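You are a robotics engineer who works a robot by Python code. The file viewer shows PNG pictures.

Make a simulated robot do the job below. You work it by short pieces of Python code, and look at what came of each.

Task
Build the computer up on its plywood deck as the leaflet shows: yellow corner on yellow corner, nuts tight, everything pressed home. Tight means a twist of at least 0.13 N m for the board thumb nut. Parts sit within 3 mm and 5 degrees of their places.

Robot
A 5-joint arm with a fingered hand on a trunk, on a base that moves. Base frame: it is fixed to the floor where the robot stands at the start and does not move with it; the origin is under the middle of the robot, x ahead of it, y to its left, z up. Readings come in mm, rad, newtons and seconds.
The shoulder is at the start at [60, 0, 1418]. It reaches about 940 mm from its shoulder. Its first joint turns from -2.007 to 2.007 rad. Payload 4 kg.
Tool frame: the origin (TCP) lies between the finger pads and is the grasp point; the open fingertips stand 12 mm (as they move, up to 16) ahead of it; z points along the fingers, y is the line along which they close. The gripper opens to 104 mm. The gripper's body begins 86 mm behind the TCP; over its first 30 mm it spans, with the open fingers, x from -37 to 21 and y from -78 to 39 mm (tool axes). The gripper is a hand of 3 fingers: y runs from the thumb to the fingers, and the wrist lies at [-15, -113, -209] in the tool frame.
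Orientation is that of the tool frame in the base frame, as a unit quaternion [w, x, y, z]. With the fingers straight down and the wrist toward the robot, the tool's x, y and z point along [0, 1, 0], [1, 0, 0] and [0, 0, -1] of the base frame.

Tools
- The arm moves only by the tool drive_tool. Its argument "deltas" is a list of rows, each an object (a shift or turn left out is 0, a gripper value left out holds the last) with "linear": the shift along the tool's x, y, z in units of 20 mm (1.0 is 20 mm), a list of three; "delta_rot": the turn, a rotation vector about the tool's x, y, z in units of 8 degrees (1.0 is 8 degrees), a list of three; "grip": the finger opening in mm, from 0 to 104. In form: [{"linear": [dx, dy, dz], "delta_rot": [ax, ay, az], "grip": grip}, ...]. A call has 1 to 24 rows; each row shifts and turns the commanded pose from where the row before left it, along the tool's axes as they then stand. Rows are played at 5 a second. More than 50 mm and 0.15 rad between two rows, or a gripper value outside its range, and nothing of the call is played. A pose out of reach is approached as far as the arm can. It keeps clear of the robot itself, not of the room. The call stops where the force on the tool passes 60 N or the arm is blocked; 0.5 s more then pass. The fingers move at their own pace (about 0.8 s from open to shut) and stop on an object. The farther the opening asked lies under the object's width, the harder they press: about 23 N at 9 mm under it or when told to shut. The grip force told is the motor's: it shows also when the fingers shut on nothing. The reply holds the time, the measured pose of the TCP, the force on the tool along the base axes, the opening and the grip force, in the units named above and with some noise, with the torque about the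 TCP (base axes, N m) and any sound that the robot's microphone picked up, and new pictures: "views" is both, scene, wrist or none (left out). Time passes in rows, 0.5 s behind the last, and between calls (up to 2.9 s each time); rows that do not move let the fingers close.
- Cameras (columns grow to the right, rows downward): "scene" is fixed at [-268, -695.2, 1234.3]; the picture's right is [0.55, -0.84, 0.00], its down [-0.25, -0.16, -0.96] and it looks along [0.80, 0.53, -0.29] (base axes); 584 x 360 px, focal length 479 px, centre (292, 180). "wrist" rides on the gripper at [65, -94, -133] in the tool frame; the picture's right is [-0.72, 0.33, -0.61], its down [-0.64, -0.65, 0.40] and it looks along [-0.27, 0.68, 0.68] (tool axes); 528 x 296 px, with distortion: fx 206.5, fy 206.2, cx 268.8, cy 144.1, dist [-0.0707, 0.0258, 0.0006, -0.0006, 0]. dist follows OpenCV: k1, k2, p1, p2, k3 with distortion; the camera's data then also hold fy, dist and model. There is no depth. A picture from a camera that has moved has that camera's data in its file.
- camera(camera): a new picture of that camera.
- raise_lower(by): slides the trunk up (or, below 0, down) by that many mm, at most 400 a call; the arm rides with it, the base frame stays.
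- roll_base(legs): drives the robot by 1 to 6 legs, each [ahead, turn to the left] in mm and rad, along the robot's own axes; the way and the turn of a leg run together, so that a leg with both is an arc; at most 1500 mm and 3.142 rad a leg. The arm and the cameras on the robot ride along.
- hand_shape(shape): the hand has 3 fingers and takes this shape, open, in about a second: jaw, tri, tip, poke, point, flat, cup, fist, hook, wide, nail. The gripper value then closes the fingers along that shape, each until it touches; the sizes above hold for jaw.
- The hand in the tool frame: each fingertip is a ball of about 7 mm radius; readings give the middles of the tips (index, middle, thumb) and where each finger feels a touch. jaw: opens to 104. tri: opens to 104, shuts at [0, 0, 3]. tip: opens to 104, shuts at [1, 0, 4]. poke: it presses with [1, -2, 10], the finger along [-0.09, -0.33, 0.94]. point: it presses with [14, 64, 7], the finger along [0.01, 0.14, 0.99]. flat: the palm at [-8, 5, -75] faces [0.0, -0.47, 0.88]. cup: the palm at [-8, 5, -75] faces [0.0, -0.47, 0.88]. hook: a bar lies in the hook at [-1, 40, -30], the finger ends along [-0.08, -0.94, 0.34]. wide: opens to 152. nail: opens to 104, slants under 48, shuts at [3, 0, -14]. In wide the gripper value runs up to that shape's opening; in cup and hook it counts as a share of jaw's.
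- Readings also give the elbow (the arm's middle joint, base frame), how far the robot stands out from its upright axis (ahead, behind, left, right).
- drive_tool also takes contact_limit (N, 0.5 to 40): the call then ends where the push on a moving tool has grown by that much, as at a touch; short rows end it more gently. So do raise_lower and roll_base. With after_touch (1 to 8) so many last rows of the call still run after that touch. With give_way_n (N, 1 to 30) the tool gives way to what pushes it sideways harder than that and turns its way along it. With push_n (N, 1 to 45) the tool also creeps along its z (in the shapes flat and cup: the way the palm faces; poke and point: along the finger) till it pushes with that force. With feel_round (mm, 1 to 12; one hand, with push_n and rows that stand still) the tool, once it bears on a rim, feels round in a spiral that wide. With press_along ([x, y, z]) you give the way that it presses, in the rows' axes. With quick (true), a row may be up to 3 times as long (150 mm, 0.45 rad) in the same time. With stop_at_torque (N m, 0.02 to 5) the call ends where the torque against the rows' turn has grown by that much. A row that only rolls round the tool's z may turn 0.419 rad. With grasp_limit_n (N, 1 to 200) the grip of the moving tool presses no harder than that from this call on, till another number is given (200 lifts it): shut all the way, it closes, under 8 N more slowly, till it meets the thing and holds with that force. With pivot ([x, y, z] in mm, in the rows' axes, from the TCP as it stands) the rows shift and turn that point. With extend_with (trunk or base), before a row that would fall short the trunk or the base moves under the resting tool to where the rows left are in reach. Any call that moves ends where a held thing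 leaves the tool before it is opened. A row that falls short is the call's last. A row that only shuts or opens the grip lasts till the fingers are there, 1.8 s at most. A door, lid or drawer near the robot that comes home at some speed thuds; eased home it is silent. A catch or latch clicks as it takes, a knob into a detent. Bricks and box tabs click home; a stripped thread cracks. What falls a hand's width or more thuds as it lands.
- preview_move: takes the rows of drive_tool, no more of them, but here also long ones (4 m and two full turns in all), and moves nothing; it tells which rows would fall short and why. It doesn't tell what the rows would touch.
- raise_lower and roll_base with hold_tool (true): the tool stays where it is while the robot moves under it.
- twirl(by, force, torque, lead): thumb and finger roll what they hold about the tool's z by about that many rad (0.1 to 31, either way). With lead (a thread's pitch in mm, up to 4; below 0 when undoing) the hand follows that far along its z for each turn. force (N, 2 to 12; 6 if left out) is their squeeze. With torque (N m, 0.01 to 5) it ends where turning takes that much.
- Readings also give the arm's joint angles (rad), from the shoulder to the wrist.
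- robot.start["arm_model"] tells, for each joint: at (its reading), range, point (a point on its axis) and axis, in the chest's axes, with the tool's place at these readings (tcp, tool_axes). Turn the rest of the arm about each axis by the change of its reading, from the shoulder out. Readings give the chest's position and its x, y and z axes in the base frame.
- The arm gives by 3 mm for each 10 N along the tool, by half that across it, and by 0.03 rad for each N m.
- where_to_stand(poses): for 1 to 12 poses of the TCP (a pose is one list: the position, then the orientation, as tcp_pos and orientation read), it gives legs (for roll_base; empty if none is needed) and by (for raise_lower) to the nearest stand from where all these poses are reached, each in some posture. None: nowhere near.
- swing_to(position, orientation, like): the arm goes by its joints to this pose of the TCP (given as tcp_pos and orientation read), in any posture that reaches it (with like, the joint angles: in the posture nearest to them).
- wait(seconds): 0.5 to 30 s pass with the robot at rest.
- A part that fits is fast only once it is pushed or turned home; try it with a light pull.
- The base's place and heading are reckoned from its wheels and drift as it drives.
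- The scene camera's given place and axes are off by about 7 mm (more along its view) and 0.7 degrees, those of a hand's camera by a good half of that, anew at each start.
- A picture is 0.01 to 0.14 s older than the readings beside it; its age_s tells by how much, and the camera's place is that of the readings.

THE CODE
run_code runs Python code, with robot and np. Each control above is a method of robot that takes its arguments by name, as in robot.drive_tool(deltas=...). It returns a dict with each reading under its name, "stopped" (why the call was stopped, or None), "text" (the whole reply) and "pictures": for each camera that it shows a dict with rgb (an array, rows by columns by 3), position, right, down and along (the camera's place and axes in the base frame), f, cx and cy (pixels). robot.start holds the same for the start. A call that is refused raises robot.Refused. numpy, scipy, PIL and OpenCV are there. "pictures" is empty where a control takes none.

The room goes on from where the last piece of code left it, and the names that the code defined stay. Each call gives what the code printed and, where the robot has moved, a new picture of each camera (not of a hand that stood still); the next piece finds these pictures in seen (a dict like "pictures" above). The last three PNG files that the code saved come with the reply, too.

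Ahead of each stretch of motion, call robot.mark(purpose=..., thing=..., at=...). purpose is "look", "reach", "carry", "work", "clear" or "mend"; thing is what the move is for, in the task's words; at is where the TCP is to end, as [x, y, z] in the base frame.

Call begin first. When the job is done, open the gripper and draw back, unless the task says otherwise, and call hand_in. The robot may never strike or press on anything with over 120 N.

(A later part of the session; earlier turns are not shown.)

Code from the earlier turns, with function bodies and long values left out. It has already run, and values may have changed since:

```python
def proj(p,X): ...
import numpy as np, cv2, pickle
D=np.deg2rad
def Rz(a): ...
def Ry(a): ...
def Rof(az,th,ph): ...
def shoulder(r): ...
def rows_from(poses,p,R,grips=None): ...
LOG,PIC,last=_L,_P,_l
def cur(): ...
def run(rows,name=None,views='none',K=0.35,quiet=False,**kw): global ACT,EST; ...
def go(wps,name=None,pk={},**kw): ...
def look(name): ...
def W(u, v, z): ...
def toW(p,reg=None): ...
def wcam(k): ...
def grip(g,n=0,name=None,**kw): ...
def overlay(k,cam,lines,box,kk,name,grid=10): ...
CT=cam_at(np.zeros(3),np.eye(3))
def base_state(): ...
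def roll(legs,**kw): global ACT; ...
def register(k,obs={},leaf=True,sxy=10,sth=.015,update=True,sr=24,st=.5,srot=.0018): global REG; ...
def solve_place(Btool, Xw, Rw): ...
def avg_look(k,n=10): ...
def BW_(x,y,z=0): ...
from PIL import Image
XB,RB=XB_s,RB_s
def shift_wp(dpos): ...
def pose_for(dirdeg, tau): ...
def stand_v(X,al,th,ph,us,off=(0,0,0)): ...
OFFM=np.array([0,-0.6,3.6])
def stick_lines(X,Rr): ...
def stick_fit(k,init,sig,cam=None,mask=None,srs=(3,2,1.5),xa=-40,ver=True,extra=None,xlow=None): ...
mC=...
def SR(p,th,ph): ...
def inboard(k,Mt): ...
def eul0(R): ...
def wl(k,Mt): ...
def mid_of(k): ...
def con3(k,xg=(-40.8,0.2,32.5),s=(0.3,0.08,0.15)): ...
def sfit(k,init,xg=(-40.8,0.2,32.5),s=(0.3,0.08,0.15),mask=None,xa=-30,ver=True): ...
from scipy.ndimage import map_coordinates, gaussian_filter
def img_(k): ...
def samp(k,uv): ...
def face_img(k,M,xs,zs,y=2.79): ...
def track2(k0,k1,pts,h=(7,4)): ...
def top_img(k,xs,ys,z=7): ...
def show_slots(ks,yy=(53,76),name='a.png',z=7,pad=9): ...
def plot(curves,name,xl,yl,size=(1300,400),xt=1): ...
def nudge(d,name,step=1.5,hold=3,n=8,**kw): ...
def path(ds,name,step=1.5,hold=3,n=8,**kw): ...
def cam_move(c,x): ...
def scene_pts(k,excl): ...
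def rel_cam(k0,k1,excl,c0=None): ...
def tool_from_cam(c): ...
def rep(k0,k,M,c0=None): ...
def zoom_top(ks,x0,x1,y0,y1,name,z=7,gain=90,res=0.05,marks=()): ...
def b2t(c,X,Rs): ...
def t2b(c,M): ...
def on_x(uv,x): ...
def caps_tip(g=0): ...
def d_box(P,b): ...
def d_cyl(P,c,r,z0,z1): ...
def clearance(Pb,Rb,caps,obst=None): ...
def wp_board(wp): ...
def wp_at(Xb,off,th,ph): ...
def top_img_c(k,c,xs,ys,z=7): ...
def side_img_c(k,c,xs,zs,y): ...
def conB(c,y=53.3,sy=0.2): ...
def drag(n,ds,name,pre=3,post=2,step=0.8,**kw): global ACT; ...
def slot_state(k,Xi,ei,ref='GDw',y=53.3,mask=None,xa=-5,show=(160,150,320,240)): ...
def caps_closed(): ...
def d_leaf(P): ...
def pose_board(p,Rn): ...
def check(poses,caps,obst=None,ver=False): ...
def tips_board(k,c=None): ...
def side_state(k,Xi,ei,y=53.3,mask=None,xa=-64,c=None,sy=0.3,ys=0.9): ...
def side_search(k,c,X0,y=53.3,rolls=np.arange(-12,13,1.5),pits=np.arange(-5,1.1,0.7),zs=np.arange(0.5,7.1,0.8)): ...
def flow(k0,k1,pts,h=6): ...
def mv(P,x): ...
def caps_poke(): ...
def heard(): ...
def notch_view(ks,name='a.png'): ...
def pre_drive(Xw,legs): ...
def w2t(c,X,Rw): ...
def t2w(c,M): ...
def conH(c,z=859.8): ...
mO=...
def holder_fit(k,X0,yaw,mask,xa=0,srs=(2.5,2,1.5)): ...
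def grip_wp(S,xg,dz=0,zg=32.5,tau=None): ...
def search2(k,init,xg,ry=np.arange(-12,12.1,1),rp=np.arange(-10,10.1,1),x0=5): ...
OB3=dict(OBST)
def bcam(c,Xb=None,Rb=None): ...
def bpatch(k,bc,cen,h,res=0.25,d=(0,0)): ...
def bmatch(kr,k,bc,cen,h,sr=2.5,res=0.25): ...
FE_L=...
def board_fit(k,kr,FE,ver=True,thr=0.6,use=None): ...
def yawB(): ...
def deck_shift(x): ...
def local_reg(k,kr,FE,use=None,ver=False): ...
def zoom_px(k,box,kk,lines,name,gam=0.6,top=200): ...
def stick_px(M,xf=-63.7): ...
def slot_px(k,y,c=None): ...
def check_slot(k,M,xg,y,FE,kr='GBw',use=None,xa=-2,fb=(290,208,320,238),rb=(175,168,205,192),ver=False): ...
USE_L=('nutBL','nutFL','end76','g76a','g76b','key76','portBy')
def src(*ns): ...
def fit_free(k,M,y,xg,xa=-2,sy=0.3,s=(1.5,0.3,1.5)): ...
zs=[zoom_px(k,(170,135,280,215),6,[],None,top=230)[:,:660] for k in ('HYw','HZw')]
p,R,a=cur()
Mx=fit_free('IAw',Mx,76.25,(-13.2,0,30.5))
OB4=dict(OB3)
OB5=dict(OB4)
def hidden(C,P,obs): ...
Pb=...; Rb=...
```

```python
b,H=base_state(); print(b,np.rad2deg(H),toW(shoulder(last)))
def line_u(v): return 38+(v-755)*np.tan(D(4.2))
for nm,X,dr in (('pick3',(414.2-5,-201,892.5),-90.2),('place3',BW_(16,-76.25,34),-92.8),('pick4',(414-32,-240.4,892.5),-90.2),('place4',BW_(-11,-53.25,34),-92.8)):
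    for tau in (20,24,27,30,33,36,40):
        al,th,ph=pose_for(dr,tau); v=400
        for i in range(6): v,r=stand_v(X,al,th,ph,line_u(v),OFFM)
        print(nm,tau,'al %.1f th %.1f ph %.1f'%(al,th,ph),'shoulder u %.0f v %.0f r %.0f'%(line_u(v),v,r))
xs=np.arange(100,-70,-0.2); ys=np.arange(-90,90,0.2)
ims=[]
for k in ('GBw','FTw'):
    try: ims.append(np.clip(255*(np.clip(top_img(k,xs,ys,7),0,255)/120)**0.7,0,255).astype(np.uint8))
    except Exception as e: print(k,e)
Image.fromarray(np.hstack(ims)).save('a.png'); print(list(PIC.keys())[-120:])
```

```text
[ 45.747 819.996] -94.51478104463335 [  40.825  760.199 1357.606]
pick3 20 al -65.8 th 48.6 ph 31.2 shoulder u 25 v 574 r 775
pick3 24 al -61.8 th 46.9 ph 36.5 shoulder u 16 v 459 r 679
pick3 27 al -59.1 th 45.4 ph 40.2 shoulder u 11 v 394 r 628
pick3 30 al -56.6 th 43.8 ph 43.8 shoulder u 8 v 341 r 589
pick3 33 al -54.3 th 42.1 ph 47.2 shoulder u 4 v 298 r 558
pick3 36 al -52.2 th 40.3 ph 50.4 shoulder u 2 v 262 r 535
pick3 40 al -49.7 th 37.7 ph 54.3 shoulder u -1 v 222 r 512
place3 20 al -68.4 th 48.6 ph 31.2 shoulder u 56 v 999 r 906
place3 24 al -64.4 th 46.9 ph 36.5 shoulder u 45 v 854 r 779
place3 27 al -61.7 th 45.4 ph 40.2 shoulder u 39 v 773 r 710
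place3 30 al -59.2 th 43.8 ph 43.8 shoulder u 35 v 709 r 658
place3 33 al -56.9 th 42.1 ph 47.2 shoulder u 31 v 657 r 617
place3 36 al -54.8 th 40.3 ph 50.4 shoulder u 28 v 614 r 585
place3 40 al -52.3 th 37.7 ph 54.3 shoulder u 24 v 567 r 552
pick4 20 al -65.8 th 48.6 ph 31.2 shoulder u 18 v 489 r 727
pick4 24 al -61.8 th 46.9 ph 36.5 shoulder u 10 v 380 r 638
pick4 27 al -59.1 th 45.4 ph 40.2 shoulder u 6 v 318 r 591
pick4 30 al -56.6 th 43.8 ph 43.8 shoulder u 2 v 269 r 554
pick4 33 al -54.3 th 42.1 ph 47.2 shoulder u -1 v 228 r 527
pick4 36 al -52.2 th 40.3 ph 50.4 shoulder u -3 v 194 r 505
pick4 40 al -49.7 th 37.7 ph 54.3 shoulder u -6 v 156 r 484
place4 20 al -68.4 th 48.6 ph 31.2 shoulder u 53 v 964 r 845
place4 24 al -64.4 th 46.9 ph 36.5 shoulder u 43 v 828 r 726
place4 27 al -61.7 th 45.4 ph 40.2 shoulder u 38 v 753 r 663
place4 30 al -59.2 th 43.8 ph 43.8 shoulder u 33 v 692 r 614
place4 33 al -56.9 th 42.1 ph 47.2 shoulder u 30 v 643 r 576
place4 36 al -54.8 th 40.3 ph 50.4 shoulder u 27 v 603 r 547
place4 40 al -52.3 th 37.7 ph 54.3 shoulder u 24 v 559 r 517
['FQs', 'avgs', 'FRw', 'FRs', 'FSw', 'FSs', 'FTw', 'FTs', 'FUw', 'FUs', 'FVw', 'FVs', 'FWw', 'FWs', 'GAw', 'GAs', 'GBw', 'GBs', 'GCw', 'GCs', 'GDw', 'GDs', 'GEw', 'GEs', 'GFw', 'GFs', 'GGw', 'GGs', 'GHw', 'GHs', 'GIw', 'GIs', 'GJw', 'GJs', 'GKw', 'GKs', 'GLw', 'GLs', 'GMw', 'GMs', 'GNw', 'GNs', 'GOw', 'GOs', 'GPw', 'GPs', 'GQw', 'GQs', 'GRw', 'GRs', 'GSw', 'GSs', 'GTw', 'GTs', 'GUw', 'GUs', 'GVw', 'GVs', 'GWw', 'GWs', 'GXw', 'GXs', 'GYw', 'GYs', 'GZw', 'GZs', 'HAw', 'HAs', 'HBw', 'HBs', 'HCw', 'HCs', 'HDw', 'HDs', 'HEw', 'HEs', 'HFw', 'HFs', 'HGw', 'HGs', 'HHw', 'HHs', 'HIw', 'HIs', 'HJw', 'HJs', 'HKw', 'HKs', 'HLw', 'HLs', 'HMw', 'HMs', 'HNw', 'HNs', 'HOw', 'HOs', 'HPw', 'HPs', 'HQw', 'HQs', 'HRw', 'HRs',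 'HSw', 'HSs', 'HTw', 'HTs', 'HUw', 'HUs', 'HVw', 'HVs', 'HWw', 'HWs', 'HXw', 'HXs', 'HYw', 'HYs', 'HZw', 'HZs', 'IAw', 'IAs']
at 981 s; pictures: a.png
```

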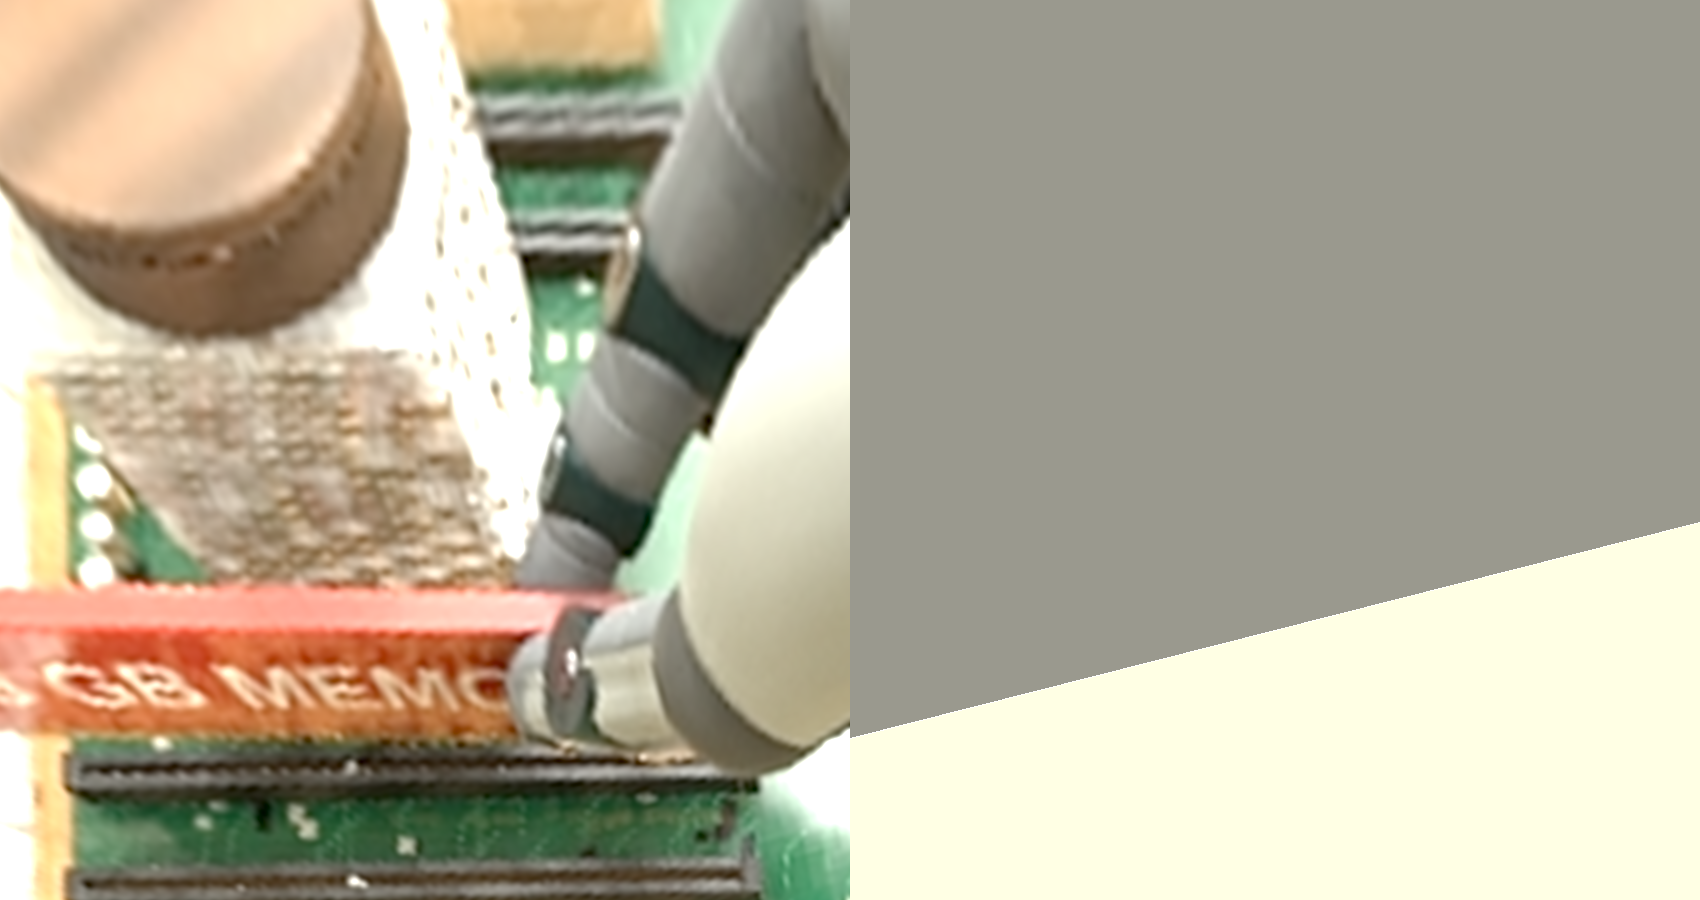

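```python
def seq(pts,grips=None):
    """pts: list of (base position, th, ph), one row each"""
    p,R,an=cur(); poses=[(q,SR(q,t,f)) for q,t,f in pts]
    rows=list(rows_from(poses,p,R))
    if grips is not None:
        for r_,g in zip(rows,grips):
            if g is not None: r_['grip']=float(g)
    return rows,poses
def lerp_wp(a,b,s): return (a[0]+(b[0]-a[0])*s,a[1]+(b[1]-a[1])*s,a[2]+(b[2]-a[2])*s)
legs=[(474,0)]
al,th,ph=pose_for(-90.2,34)
Xp,b1,H1=pre_drive((409,-198,1010),legs); print(Xp,b1,H1)
end=(W(*Xp),th,ph)
pts=[shift_wp((0,0.3,z)) for z in (2,4,6.5,11,20,36)]
a=shift_wp((0,4,55)); pts+=[a]+[lerp_wp(a,end,s) for s in (0.4,0.75,1)]
rows,poses=seq(pts,[0,0,0,9,12,16,20,20,20,20])
check(poses[3:],caps_tip(12),OB4)
print([np.round(r_['linear'],2).tolist() for r_ in rows],[np.round(r_['delta_rot'],2).tolist() for r_ in rows])
print(robot.preview_move(deltas=rows)['text'][:300])
```

```text
[ 446.312  274.529 1010.   ] [  8.435 347.467] -94.51478104463335
clearance {'sink': (14.2, 2, 0), 'fan': (24.7, 2, 0), 'port': (7.8, 5, 0), 'leaf': (127.8, 5, 0), 'stick1': (2.3, 0, 0), 'stick2': (3.6, 0, 0), 'pwr': (144.6, 3, 0), 'psu': (185.6, 2, 0)}
[[0.07, -0.01, -0.07], [0.07, 0.0, -0.07], [0.08, 0.01, -0.09], [0.15, 0.01, -0.17], [0.3, 0.02, -0.33], [0.54, 0.04, -0.59], [0.64, -0.14, -0.71], [0.16, -0.91, -0.63], [0.12, -0.81, -0.53], [0.08, -0.59, -0.36]] [[0.0, 0.0, -0.0], [0.0, 0.0, 0.0], [0.0, 0.0, 0.0], [0.0, 0.0, 0.0], [0.0, 0.0, 0.0], [0.0, 0.0, 0.0], [0.02, 0.0, -0.02], [0.28, -0.42, -0.14], [0.25, -0.36, -0.13], [0.19, -0.26, -0.1]]
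every row is in reach
fingertips at the last pose, as now bent (base frame): [[533.0, 72.0, 1006.0], [497.0, 99.0, 1053.0], [539.0, 88.0, 1009.0]]
at 981 s; pictures: scene, wrist
```

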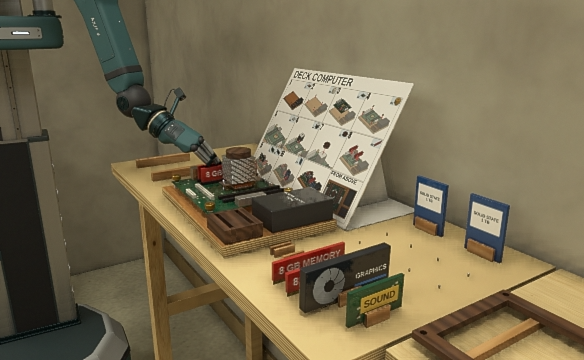

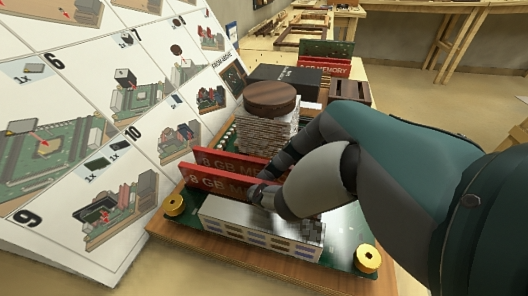

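```python
robot.mark(purpose='clear',thing='memory stick',at=[float(x) for x in end[0]])
run(rows,'IB',grasp_limit_n=1); avg_look('IBw',8)
Image.fromarray(PIC['IBw']['rgb']).resize((1320,740),Image.LANCZOS).save('a.png')
```

```text
t 983.6 az,th,ph [-53.5  41.4  48.1] F [ 0.2 -0.  -1. ] M [-0.005 -0.013  0.   ] gap 19.5 gf 0.0 
   | stops so far: 3
   rows 10 est [ 446.2  274.4 1009.5] meas-cmd [-0.4 -0.4 -1.5] [-0.16  0.04 -0.03] tips [[-0.5, 16.5, 3.7], [-9.1, -4.6, -47.3], [-0.5, -18.0, 3.0]]
at 984 s; pictures: scene, wrist, a.png
```

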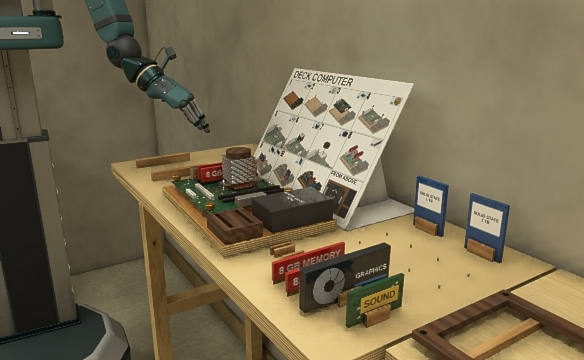

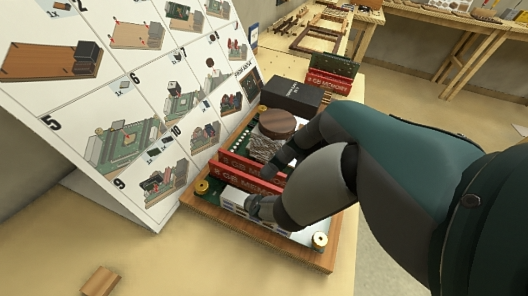

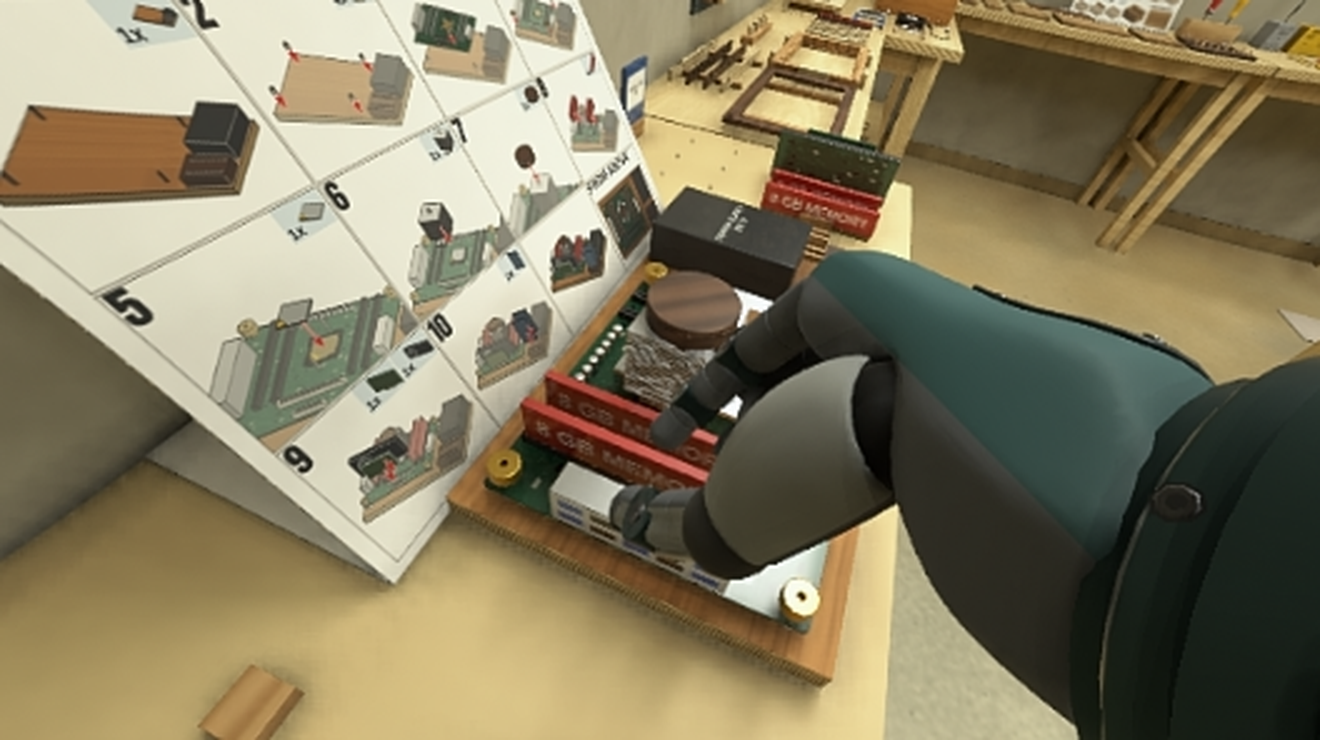

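```python
robot.mark(purpose='reach',thing='memory stick',at=[float(x) for x in W(409,-201,893)])
roll(legs); look('IC'); avg_look('ICw',8)
register('ICw',update=False)
Image.fromarray(PIC['ICw']['rgb']).resize((1320,740),Image.LANCZOS).save('a.png')
```

```text
t 986.8 az,th,ph [-53.3  41.4  48.2] F [-0.8 -0.4  1. ] M [ 0.004 -0.009  0.   ] gap 19.5 gf 0.1 
   | stops so far: 3
   base [  6.8 338.5] H -94.35 shoulder [   2.1  278.7 1357.5] tcp [ 408.7 -205.4 1007.6] [559.0, 286.0, 457.0, 326.0]
Traceback (most recent call last):
  File "code397", line 3, in <module>
    register('ICw',update=False)
    ~~~~~~~~^^^^^^^^^^^^^^^^^^^^
UnboundLocalError: cannot access local variable 'e' where it is not associated with a value
at 987 s; pictures: scene, wrist
```

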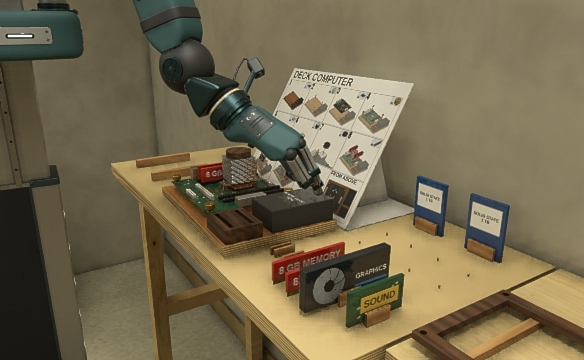

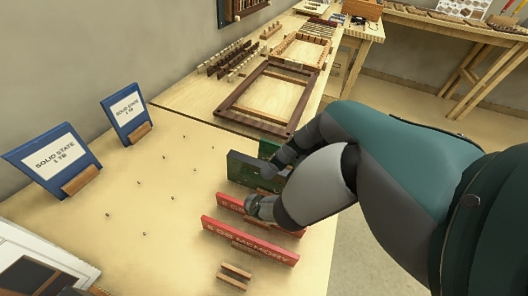

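```python
print(PIC['ICw'].keys()); PIC['ICw'].pop('fix',None)
c=wcam('ICw')
def search_holder(k,X0,rx=np.arange(-12,12.1,1.5),ry=np.arange(-12,12.1,1),yaws=(-2,-1,0,1,2),x0=-50):
    c=wcam(k); im=img_(k); s_=im[...,0]-im[...,1]; best=(-1e9,); xs=np.linspace(x0,62,24)
    def v(P,X,R):
        uv=proj(c,X+np.array(P,float)@R.T); return map_coordinates(s_,[uv[:,1],uv[:,0]],order=1,mode='nearest').mean()
    L=lambda y,z:np.c_[xs,np.full(24,y),np.full(24,z)]
    for yw in yaws:
        R=Rz(D(yw))
        for dx in rx:
            for dy in ry:
                X=np.array([X0[0]+dx,X0[1]+dy,859.8])
                s=2*v(L(0,37.2),X,R)-v(L(-5.5,37.2),X,R)+v(L(2.8,15),X,R)-v(L(2.8,3),X,R)+0.7*(v([[64,0,37.2],[64,2.8,30],[64,2.8,15]],X,R)-v([[69,0,37.2],[69,2.8,30],[69,2.8,15]],X,R))
                if s>best[0]: best=(s,X,yw)
    print(best); return best[1],best[2]
X0,yw=search_holder('ICw',(414.2,-201))
S3=holder_fit('ICw',X0,yw,mO,xa=-60)
overlay('ICw',CT,stick_lines(*S3[2]),(180,150,330,296),7,'a.png',grid=0)
```

```text
dict_keys(['position', 'right', 'down', 'along', 'f', 'cx', 'cy', 'fy', 'dist', 'model', 'age_s', 'rgb', 'cam', 'name', 'tcp', 'R', 'tips', 'joints', 'base', 'stand', 'est', 'reg', 'f32'])
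(np.float64(236.41852464593217), array([ 415.7, -198. ,  859.8]), -1)
ICw stick [-0.08 -0.84 -0.02  2.14  0.01  0.82] [(0, 27, -0.1, 0.06), (1, 29, 0.07, 0.08), (2, 15, 0.08, 0.1), (3, 6, -0.0, 0.08), (4, 2, 0.02, 0.02)]
ICw [ 415.61 -197.42  859.81] [ 2.14 -0.   -0.18]
at 987 s; pictures: a.png
```

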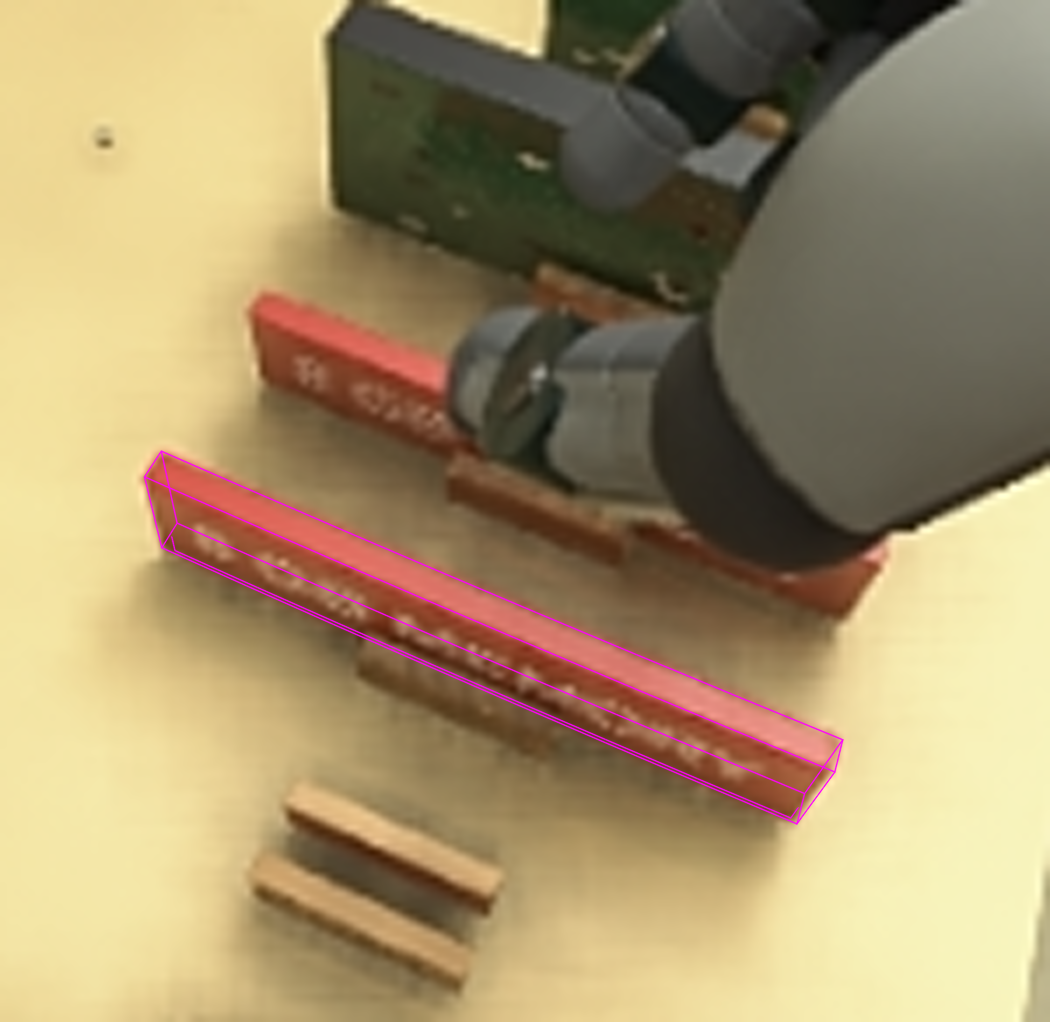

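```python
w=grip_wp(S3[:2],-4,dz=22,zg=32.7); print(toW(w[0]),w[1:])
robot.mark(purpose='reach',thing='memory stick',at=[float(x) for x in grip_wp(S3[:2],-4,0,32.7)[0]])
go([w],'ID',pk=dict(step=26,grip=20)); avg_look('IDw',8)
X0,yw=search_holder('IDw',S3[0][:2],rx=np.arange(-4,4.1,1),ry=np.arange(-4,4.1,0.7),x0=15)
S3=holder_fit('IDw',X0,yw,mO,xa=0)
overlay('IDw',CT,stick_lines(*S3[2]),(160,140,350,296),6,'a.png',grid=0)
```

```text
[ 409.54  -199.222  917.432] (40.85582364736493, 49.32596871291663)
t 988.7 az,th,ph [-52.9  40.8  49. ] F [-0.2 -0.2 -0.2] M [0.005 0.013 0.01 ] gap 19.5 gf 0.1 
   | stops so far: 3
   rows 5 est [ 409.4 -199.3  917.9] meas-cmd [-0.5 -0.2  1.5] [-0.24  0.18  0.15] tips [[-0.5, 16.5, 3.7], [-9.1, -4.6, -47.3], [-0.5, -18.0, 3.0]]
(np.float64(282.75113064017694), array([ 415.613, -198.618,  859.8  ]), 0)
IDw stick [-0.3   0.22  0.01  1.32 -0.01 -0.22] [(0, 40, -0.14, 0.11), (1, 40, 0.13, 0.13), (2, 24, 0.03, 0.08), (3, 10, 0.08, 0.13), (4, 2, -0.09, 0.03)]
IDw [ 415.32 -197.68  859.82] [ 1.32 -0.01 -0.22]
at 989 s; pictures: scene, wrist, a.png
```

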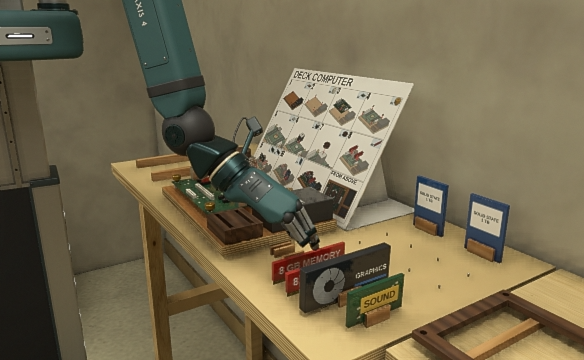

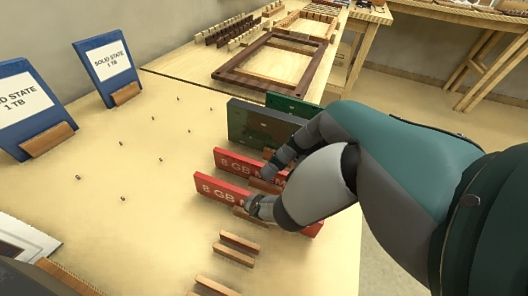

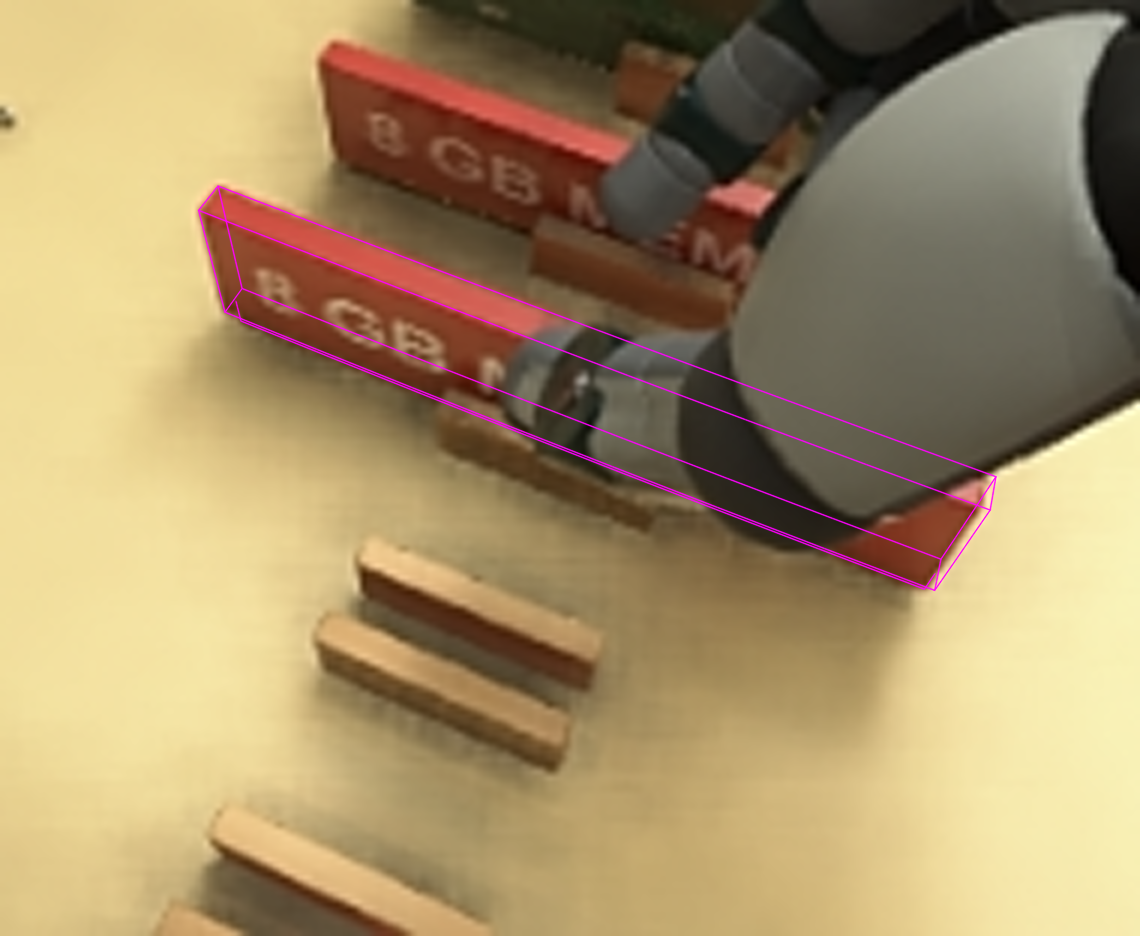

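```python
w=grip_wp(S3[:2],-4,dz=0,zg=32.5); print(toW(w[0]),w[1:])
go([w],None,pk=dict(step=8,grip=13))
grip(0,3,'IE',grasp_limit_n=8); avg_look('IEw',8)
c=wcam('IEw'); M3=w2t(c,S3[0],S3[1])
M3=stick_fit('IEw',M3,(5,5,5,5,5,5),mask=mC,xa=8,xlow=(23,64),extra=conH(c))
xg3=M3[1].T@(mid_of('IEw')-M3[0]); print(xg3,t2w(c,M3)[0],eul0(t2w(c,M3)[1]))
overlay('IEw',CT,stick_lines(*M3),(160,130,350,286),6,'a.png',grid=0)
```

```text
[ 409.248 -199.006  895.261] (40.86732586991284, 49.3059847747153)
t 990.2 az,th,ph [-52.9  40.8  49. ] F [ 0.   0.4 -0.3] M [0.   0.   0.01] gap 15.1 gf 0.2 
   | stops so far: 3
   rows 5 est [ 409.1 -198.9  895.4] meas-cmd [-0.4  0.3  0.3] [-0.2   0.14  0.17] tips [[-0.2, 15.1, 4.3], [-9.1, -4.6, -47.3], [0.5, -15.4, 3.0]]
t 991.9 az,th,ph [-52.9  40.8  49. ] F [ 0.1  0.3 -0.5] M [ 0.011  0.026 -0.02 ] gap 2.6 gf 7.7 
   | mean force: [0.13, 0.21, 0.15]
   | touch: [[1.7, 3.7, 3.3], -, [0.0, -3.2, 3.0]]
   | stops so far: 3
   rows 4 est [ 409.  -198.9  895.6] meas-cmd [-0.2 -0.1  0.8] [-0.18  0.09  0.12] tips [[2.4, 8.2, 4.1], [-9.0, -3.3, -54.1], [0.4, -8.7, 2.7]]
IEw stick [ 0.49 -0.17  0.    0.54  0.02  0.68] [(0, 39, -0.19, 0.07), (1, 40, 0.13, 0.09), (2, 26, 0.05, 0.06), (3, 11, 0.06, 0.12), (4, 2, -0.1, 0.02)]
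[-3.666 -0.192 33.835] [ 415.798 -197.389  859.831] [ 1.863 -0.01   0.46 ]
at 992 s; pictures: scene, wrist, a.png
```

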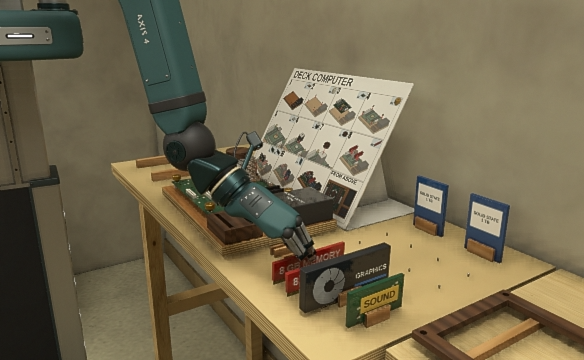

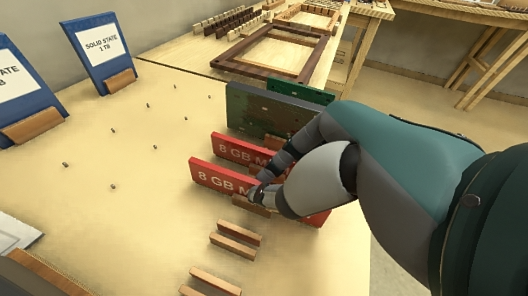

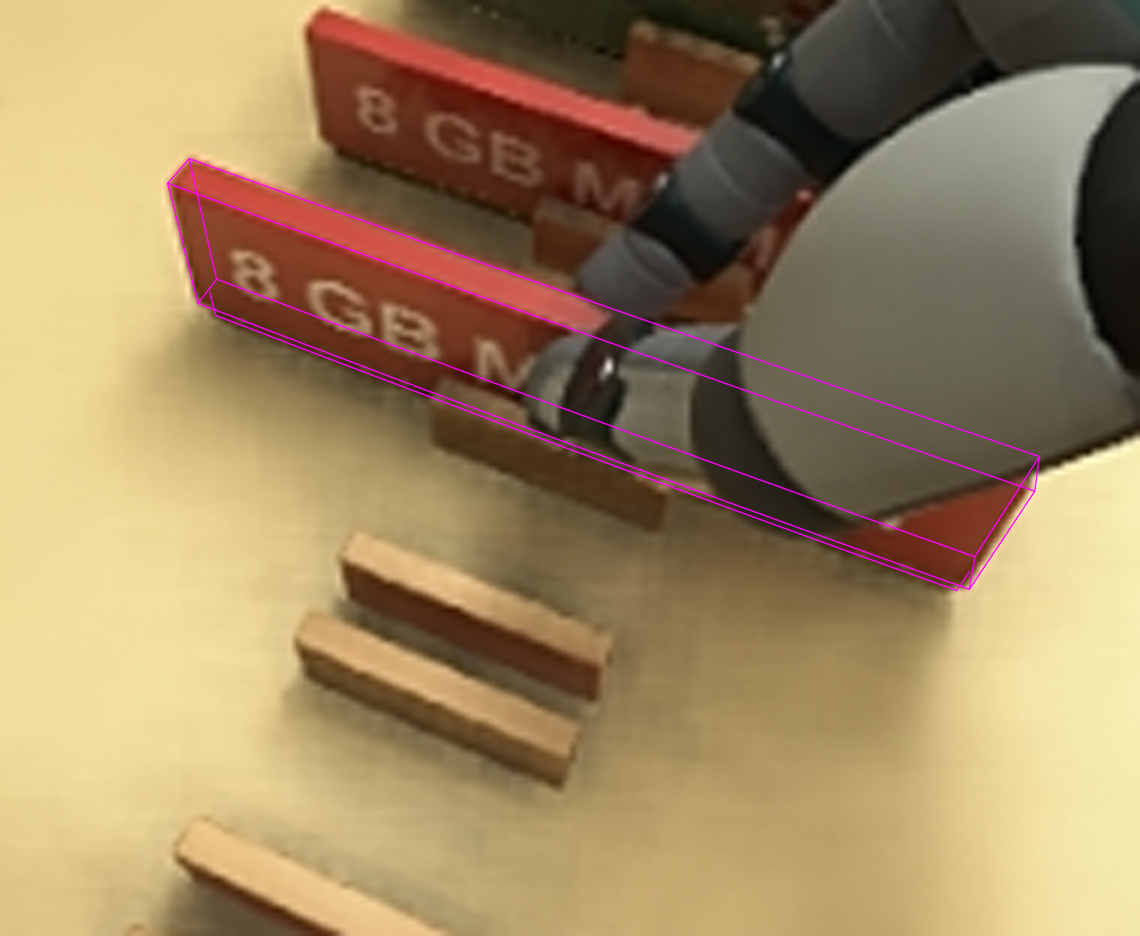

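```python
Xt=BW_(21,-76.25,12); Rt=RB@Ry(D(2.5))
sp=solve_place(M3,Xt,Rt); print(toW(sp[0]),sp[1:])
legs=[(sp[5],0)]
Xp,b1,H1=pre_drive(toW(sp[0])*[1,1,0]+[0,-4,990],legs); print(Xp,b1,H1)
end=(W(*Xp),sp[1],sp[2])
robot.mark(purpose='carry',thing='memory stick',at=[float(x) for x in sp[0]])
pts=[shift_wp((0,0,z)) for z in (3,8,15,26,42)]
pts+=[lerp_wp(pts[-1],end,s) for s in (0.3,0.58,0.82,0.95,1)]
rows,poses=seq(pts); print([np.round(np.linalg.norm(r_['linear'])*20,1) for r_ in rows])
print(robot.preview_move(deltas=rows)['text'][:100])
```

```text
[459.319  68.009 942.687] (np.float64(40.76012136396039), np.float64(45.06505364049457), np.float64(-58.88323284743504), np.float64(246.50959812899023), np.float64(-424.81295569286874))
[ 427.073 -359.578  990.   ] [ 39.171 762.703] -94.35332855343647
[np.float64(3.0), np.float64(5.0), np.float64(7.0), np.float64(11.0), np.float64(16.0), np.float64(51.0), np.float64(47.6), np.float64(40.8), np.float64(22.1), np.float64(8.5)]
every row is in reach
fingertips at the last pose, as now bent (base frame): [[268.0, -506.0, 988.0]
at 992 s; pictures: scene, wrist
```

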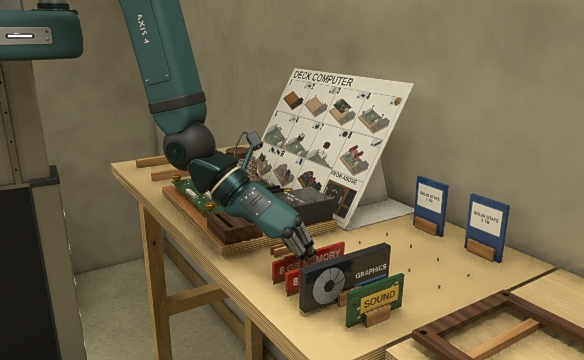

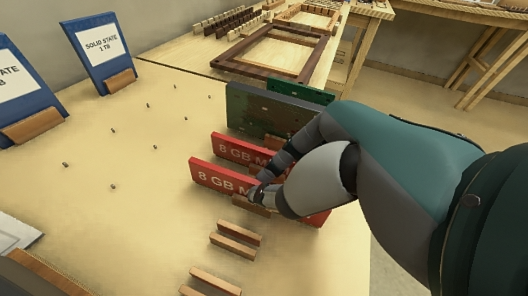

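```python
Xt=BW_(21,-76.25,12); Rt=RB@Ry(D(-2.5))
sp=solve_place(M3,Xt,Rt); print(toW(sp[0]),sp[1:])
legs=[(sp[5],0)]
Xp,b1,H1=pre_drive(toW(sp[0])*[1,1,0]+[0,-6,990],legs); print(Xp,b1,H1)
end=(W(*Xp),sp[1],sp[2])
robot.mark(purpose='carry',thing='memory stick',at=[float(x) for x in sp[0]])
pts=[shift_wp((0,0,z)) for z in (3,8,15,26,42)]
pts+=[lerp_wp(pts[-1],end,s) for s in (0.22,0.47,0.72,0.91,1)]
rows,poses=seq(pts); print([np.round(np.linalg.norm(r_['linear'])*20,1) for r_ in rows])
run(rows,'IF'); avg_look('IFw',8)
M3=sfit('IFw',search2('IFw',M3,xg3,x0=12),xg=xg3,xa=8)
overlay('IFw',CT,stick_lines(*M3),(160,130,350,286),6,'a.png',grid=0)
S=np.mean([robot.camera(camera='scene')['pictures']['scene']['rgb'].astype(float) for i in range(10)],0)
Image.fromarray(S.astype(np.uint8)).crop((260,150,400,240)).resize((1260,810),Image.LANCZOS).save('b.png')
```

```text
[456.197  68.162 942.097] (np.float64(37.84760586453178), np.float64(50.319700905590594), np.float64(-55.552293009697635), np.float64(218.15315822767218), np.float64(-348.1438359196613))
[ 429.771 -284.977  990.   ] [ 33.351 686.255] -94.35332855343647
[np.float64(3.0), np.float64(5.0), np.float64(7.0), np.float64(11.0), np.float64(16.0), np.float64(22.6), np.float64(25.7), np.float64(25.7), np.float64(19.5), np.float64(9.3)]
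t 994.4 az,th,ph [-55.9  37.8  50.3] F [ 0.3  0.6 -0.5] M [ 0.017 -0.015 -0.01 ] gap 3.5 gf 7.7 
   | touch: [[0.9, 4.0, 4.4], -, [1.3, -3.4, 2.8]]
   | stops so far: 3
   rows 10 est [ 429.6 -284.8  990. ] meas-cmd [-0.6  0.4 -0. ] [-0.02 -0.07 -0.07] tips [[2.4, 8.2, 4.1], [-7.9, -2.8, -58.9], [0.7, -8.1, 1.2]]
search [187.3   5.    1. ]
IFw stick [-0.06  0.06 -0.46  0.76 -0.78  0.27] [(0, 41, -0.12, 0.05), (1, 41, 0.16, 0.11), (2, 37, 0.01, 0.11), (3, 12, 0.03, 0.1), (4, 2, -0.09, 0.01)]
   mid [-3.6  -0.28 34.18] obj [  11.12 -429.59   60.23] [ 0.63 -2.26  4.99] front [ -54.58 -435.31   57.6 ] rear [  76.82 -423.87   62.86]
at 994 s; pictures: scene, wrist, a.png, b.png
```

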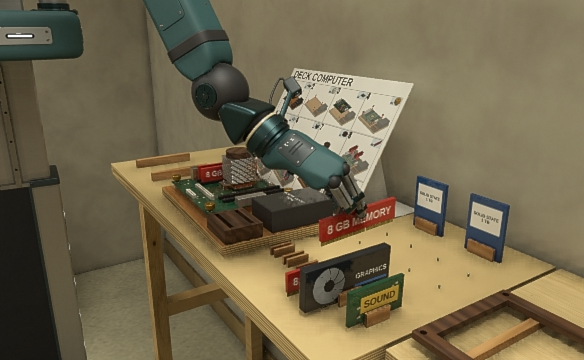

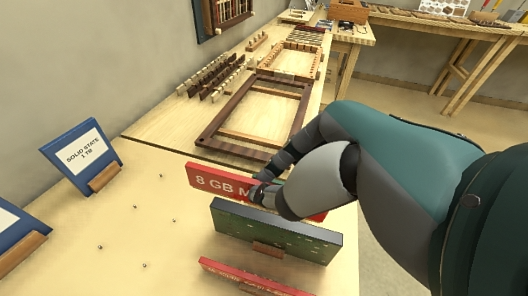

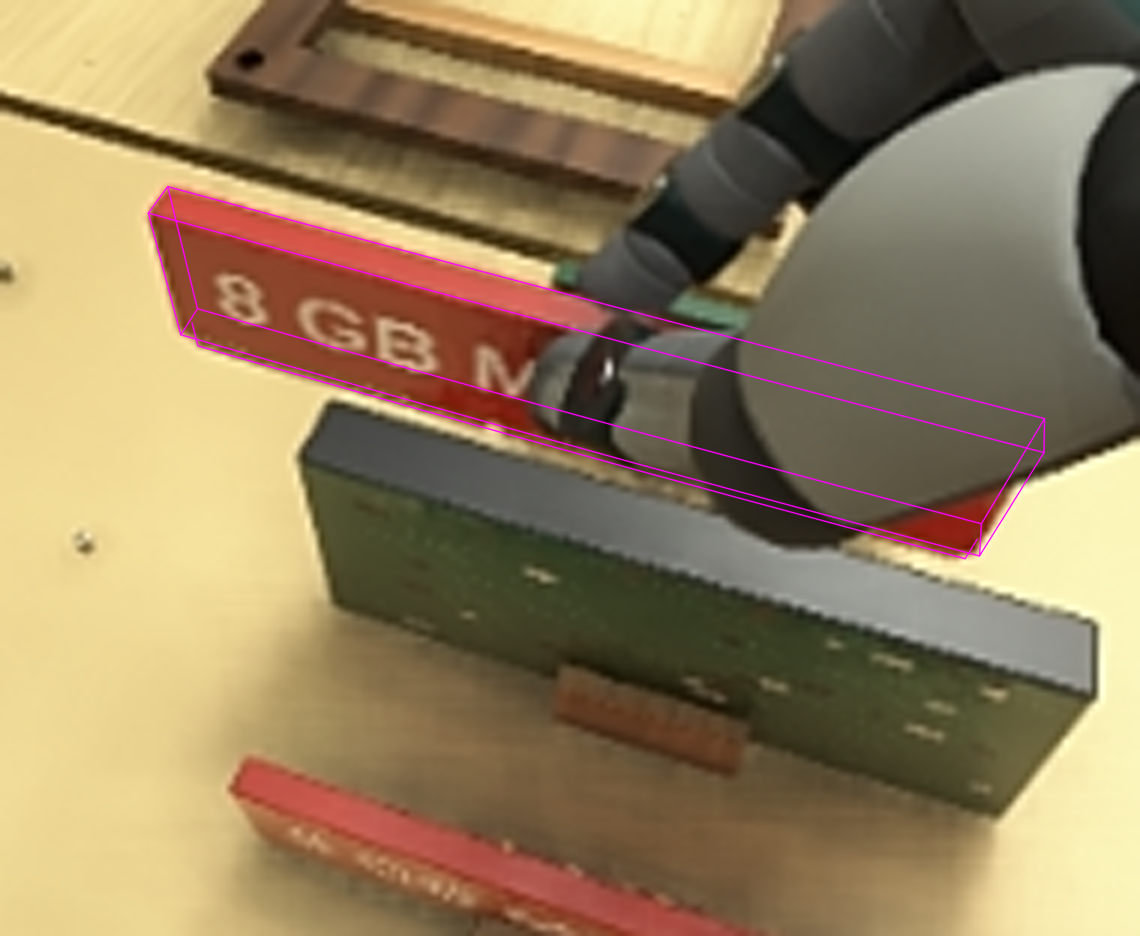

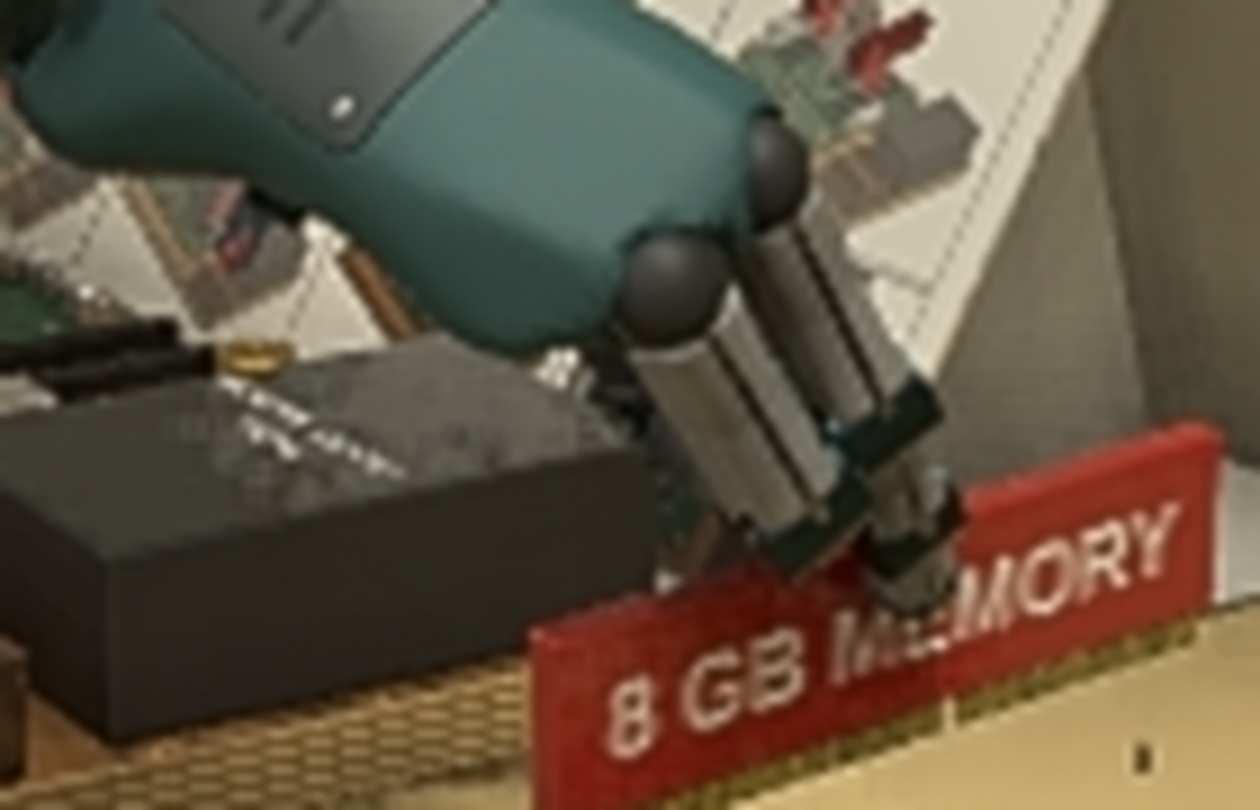

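```python
for pit in (-4,-2.5,-1.5,0,2.5):
    sp=solve_place(M3,Xt,RB@Ry(D(pit))); Rb=Rof(D(sp[3]),D(sp[1]),D(sp[2])); print(pit,toW(sp[0]).round(1),np.round(sp[1:],1),'lean',np.rad2deg(np.arccos(-Rb[2,2])).round(1))
    Pb=RB.T@(toW(sp[0])-XB)-[0,0,12]; print('   ',{k:v for k,v in clearance(Pb,RB.T@Rb,caps_tip(5),OB4).items() if v[0]<15})
# notch position in the stick frame from this picture
xs=np.arange(30,0,-0.03); zs=np.arange(9,-3,-0.03); gx,gz=np.meshgrid(xs,zs)
P=M3[0]+np.stack([gx,0*gx+0.8,gz],-1)@M3[1].T
I=samp('IFw',proj(CT,P.reshape(-1,3)).reshape(gx.shape+(2,))).clip(0,255).astype(np.uint8).copy()
for x in range(5,30,5): cv2.drawMarker(I,(int((30-x)/0.03),300),(255,0,255),cv2.MARKER_CROSS,11,1); cv2.putText(I,str(x),(int((30-x)/0.03),330),0,0.5,(0,0,0))
Image.fromarray(I).save('a.png')
```

```text
-4 [455.7  68.6 941.5] [  36.5   51.8  -60.   250.1 -442.7] lean 39.3
    {'sink': (3.7, 7), 'fan': (14.6, 7), 'pwr': (13.9, 0)}
-2.5 [456.6  68.6 941.7] [  37.3   50.2  -60.9  257.9 -467.9] lean 37.8
    {'sink': (3.4, 7), 'fan': (13.6, 7), 'pwr': (14.1, 0)}
-1.5 [457.2  68.6 941.9] [  37.8   49.1  -61.6  263.2 -486. ] lean 36.8
    {'sink': (3.2, 7), 'fan': (12.9, 7), 'pwr': (14.1, 0)}
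0 [458.2  68.5 942. ] [  38.6   47.5  -62.6  271.4 -515.4] lean 35.3
    {'sink': (2.9, 7), 'fan': (12.0, 7), 'pwr': (14.2, 0)}
2.5 [459.7  68.4 942.3] [  39.8   44.7  -64.4  285.6 -571.2] lean 32.9
    {'sink': (2.9, 7), 'fan': (10.6, 7), 'pwr': (14.3, 0)}
at 994 s; pictures: a.png
```

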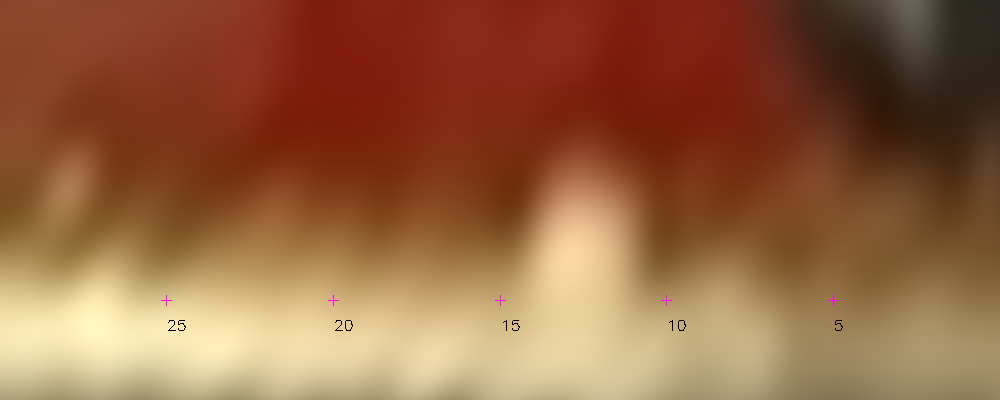

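```python
sp=solve_place(M3,Xt,RB@Ry(D(-3.2)))
legs=[(sp[5],0)]
Xp,b1,H1=pre_drive(toW(sp[0])*[1,1,0]+[0,-10,985],legs); print(Xp,b1,H1)
go([(W(*Xp),sp[1],sp[2])],'IG',pk=dict(step=28)); avg_look('IGw',8)
M3=sfit('IGw',search2('IGw',M3,xg3,x0=12,ry=np.arange(-6,6.1,0.75),rp=np.arange(-6,6.1,0.75)),xg=xg3,xa=8)
sp=solve_place(M3,Xt,RB@Ry(D(-3.2))); print(toW(sp[0]).round(1),np.round(sp[1:],1))
overlay('IGw',CT,stick_lines(*M3),(160,130,350,286),6,'a.png',grid=0)
```

```text
[ 421.605 -395.907  985.   ] [ 41.565 793.548] -94.35332855343647
t 996.1 az,th,ph [-60.8  36.9  51.1] F [ 0.4 -0.8  0. ] M [ 0.001  0.022 -0.01 ] gap 3.5 gf 8.5 
   | touch: [[1.3, 4.2, 4.7], -, [0.6, -3.1, 3.2]]
   | stops so far: 3
   rows 6 est [ 421.3 -395.9  985.1] meas-cmd [-0.9 -0.1  0.4] [-0.01 -0.08 -0.22] tips [[2.4, 8.2, 4.1], [-7.9, -2.8, -58.9], [1.0, -7.6, 2.7]]
search [199.9  -1.5  -0.8]
IGw stick [-0.09  0.16 -0.15  1.49  0.01 -0.5 ] [(0, 40, -0.15, 0.08), (1, 41, 0.18, 0.1), (2, 37, 0.06, 0.08), (3, 12, -0.04, 0.1), (4, 2, 0.01, 0.02)]
   mid [-3.57 -0.25 33.99] obj [   9.88 -541.62   55.31] [ 1.53 -3.98 -2.35] front [ -55.9  -538.86   50.76] rear [  75.67 -544.39   59.85]
[455.7  68.9 942. ] [  36.    49.1  -59.7  248.6 -436.7]
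at 996 s; pictures: scene, wrist, a.png
```

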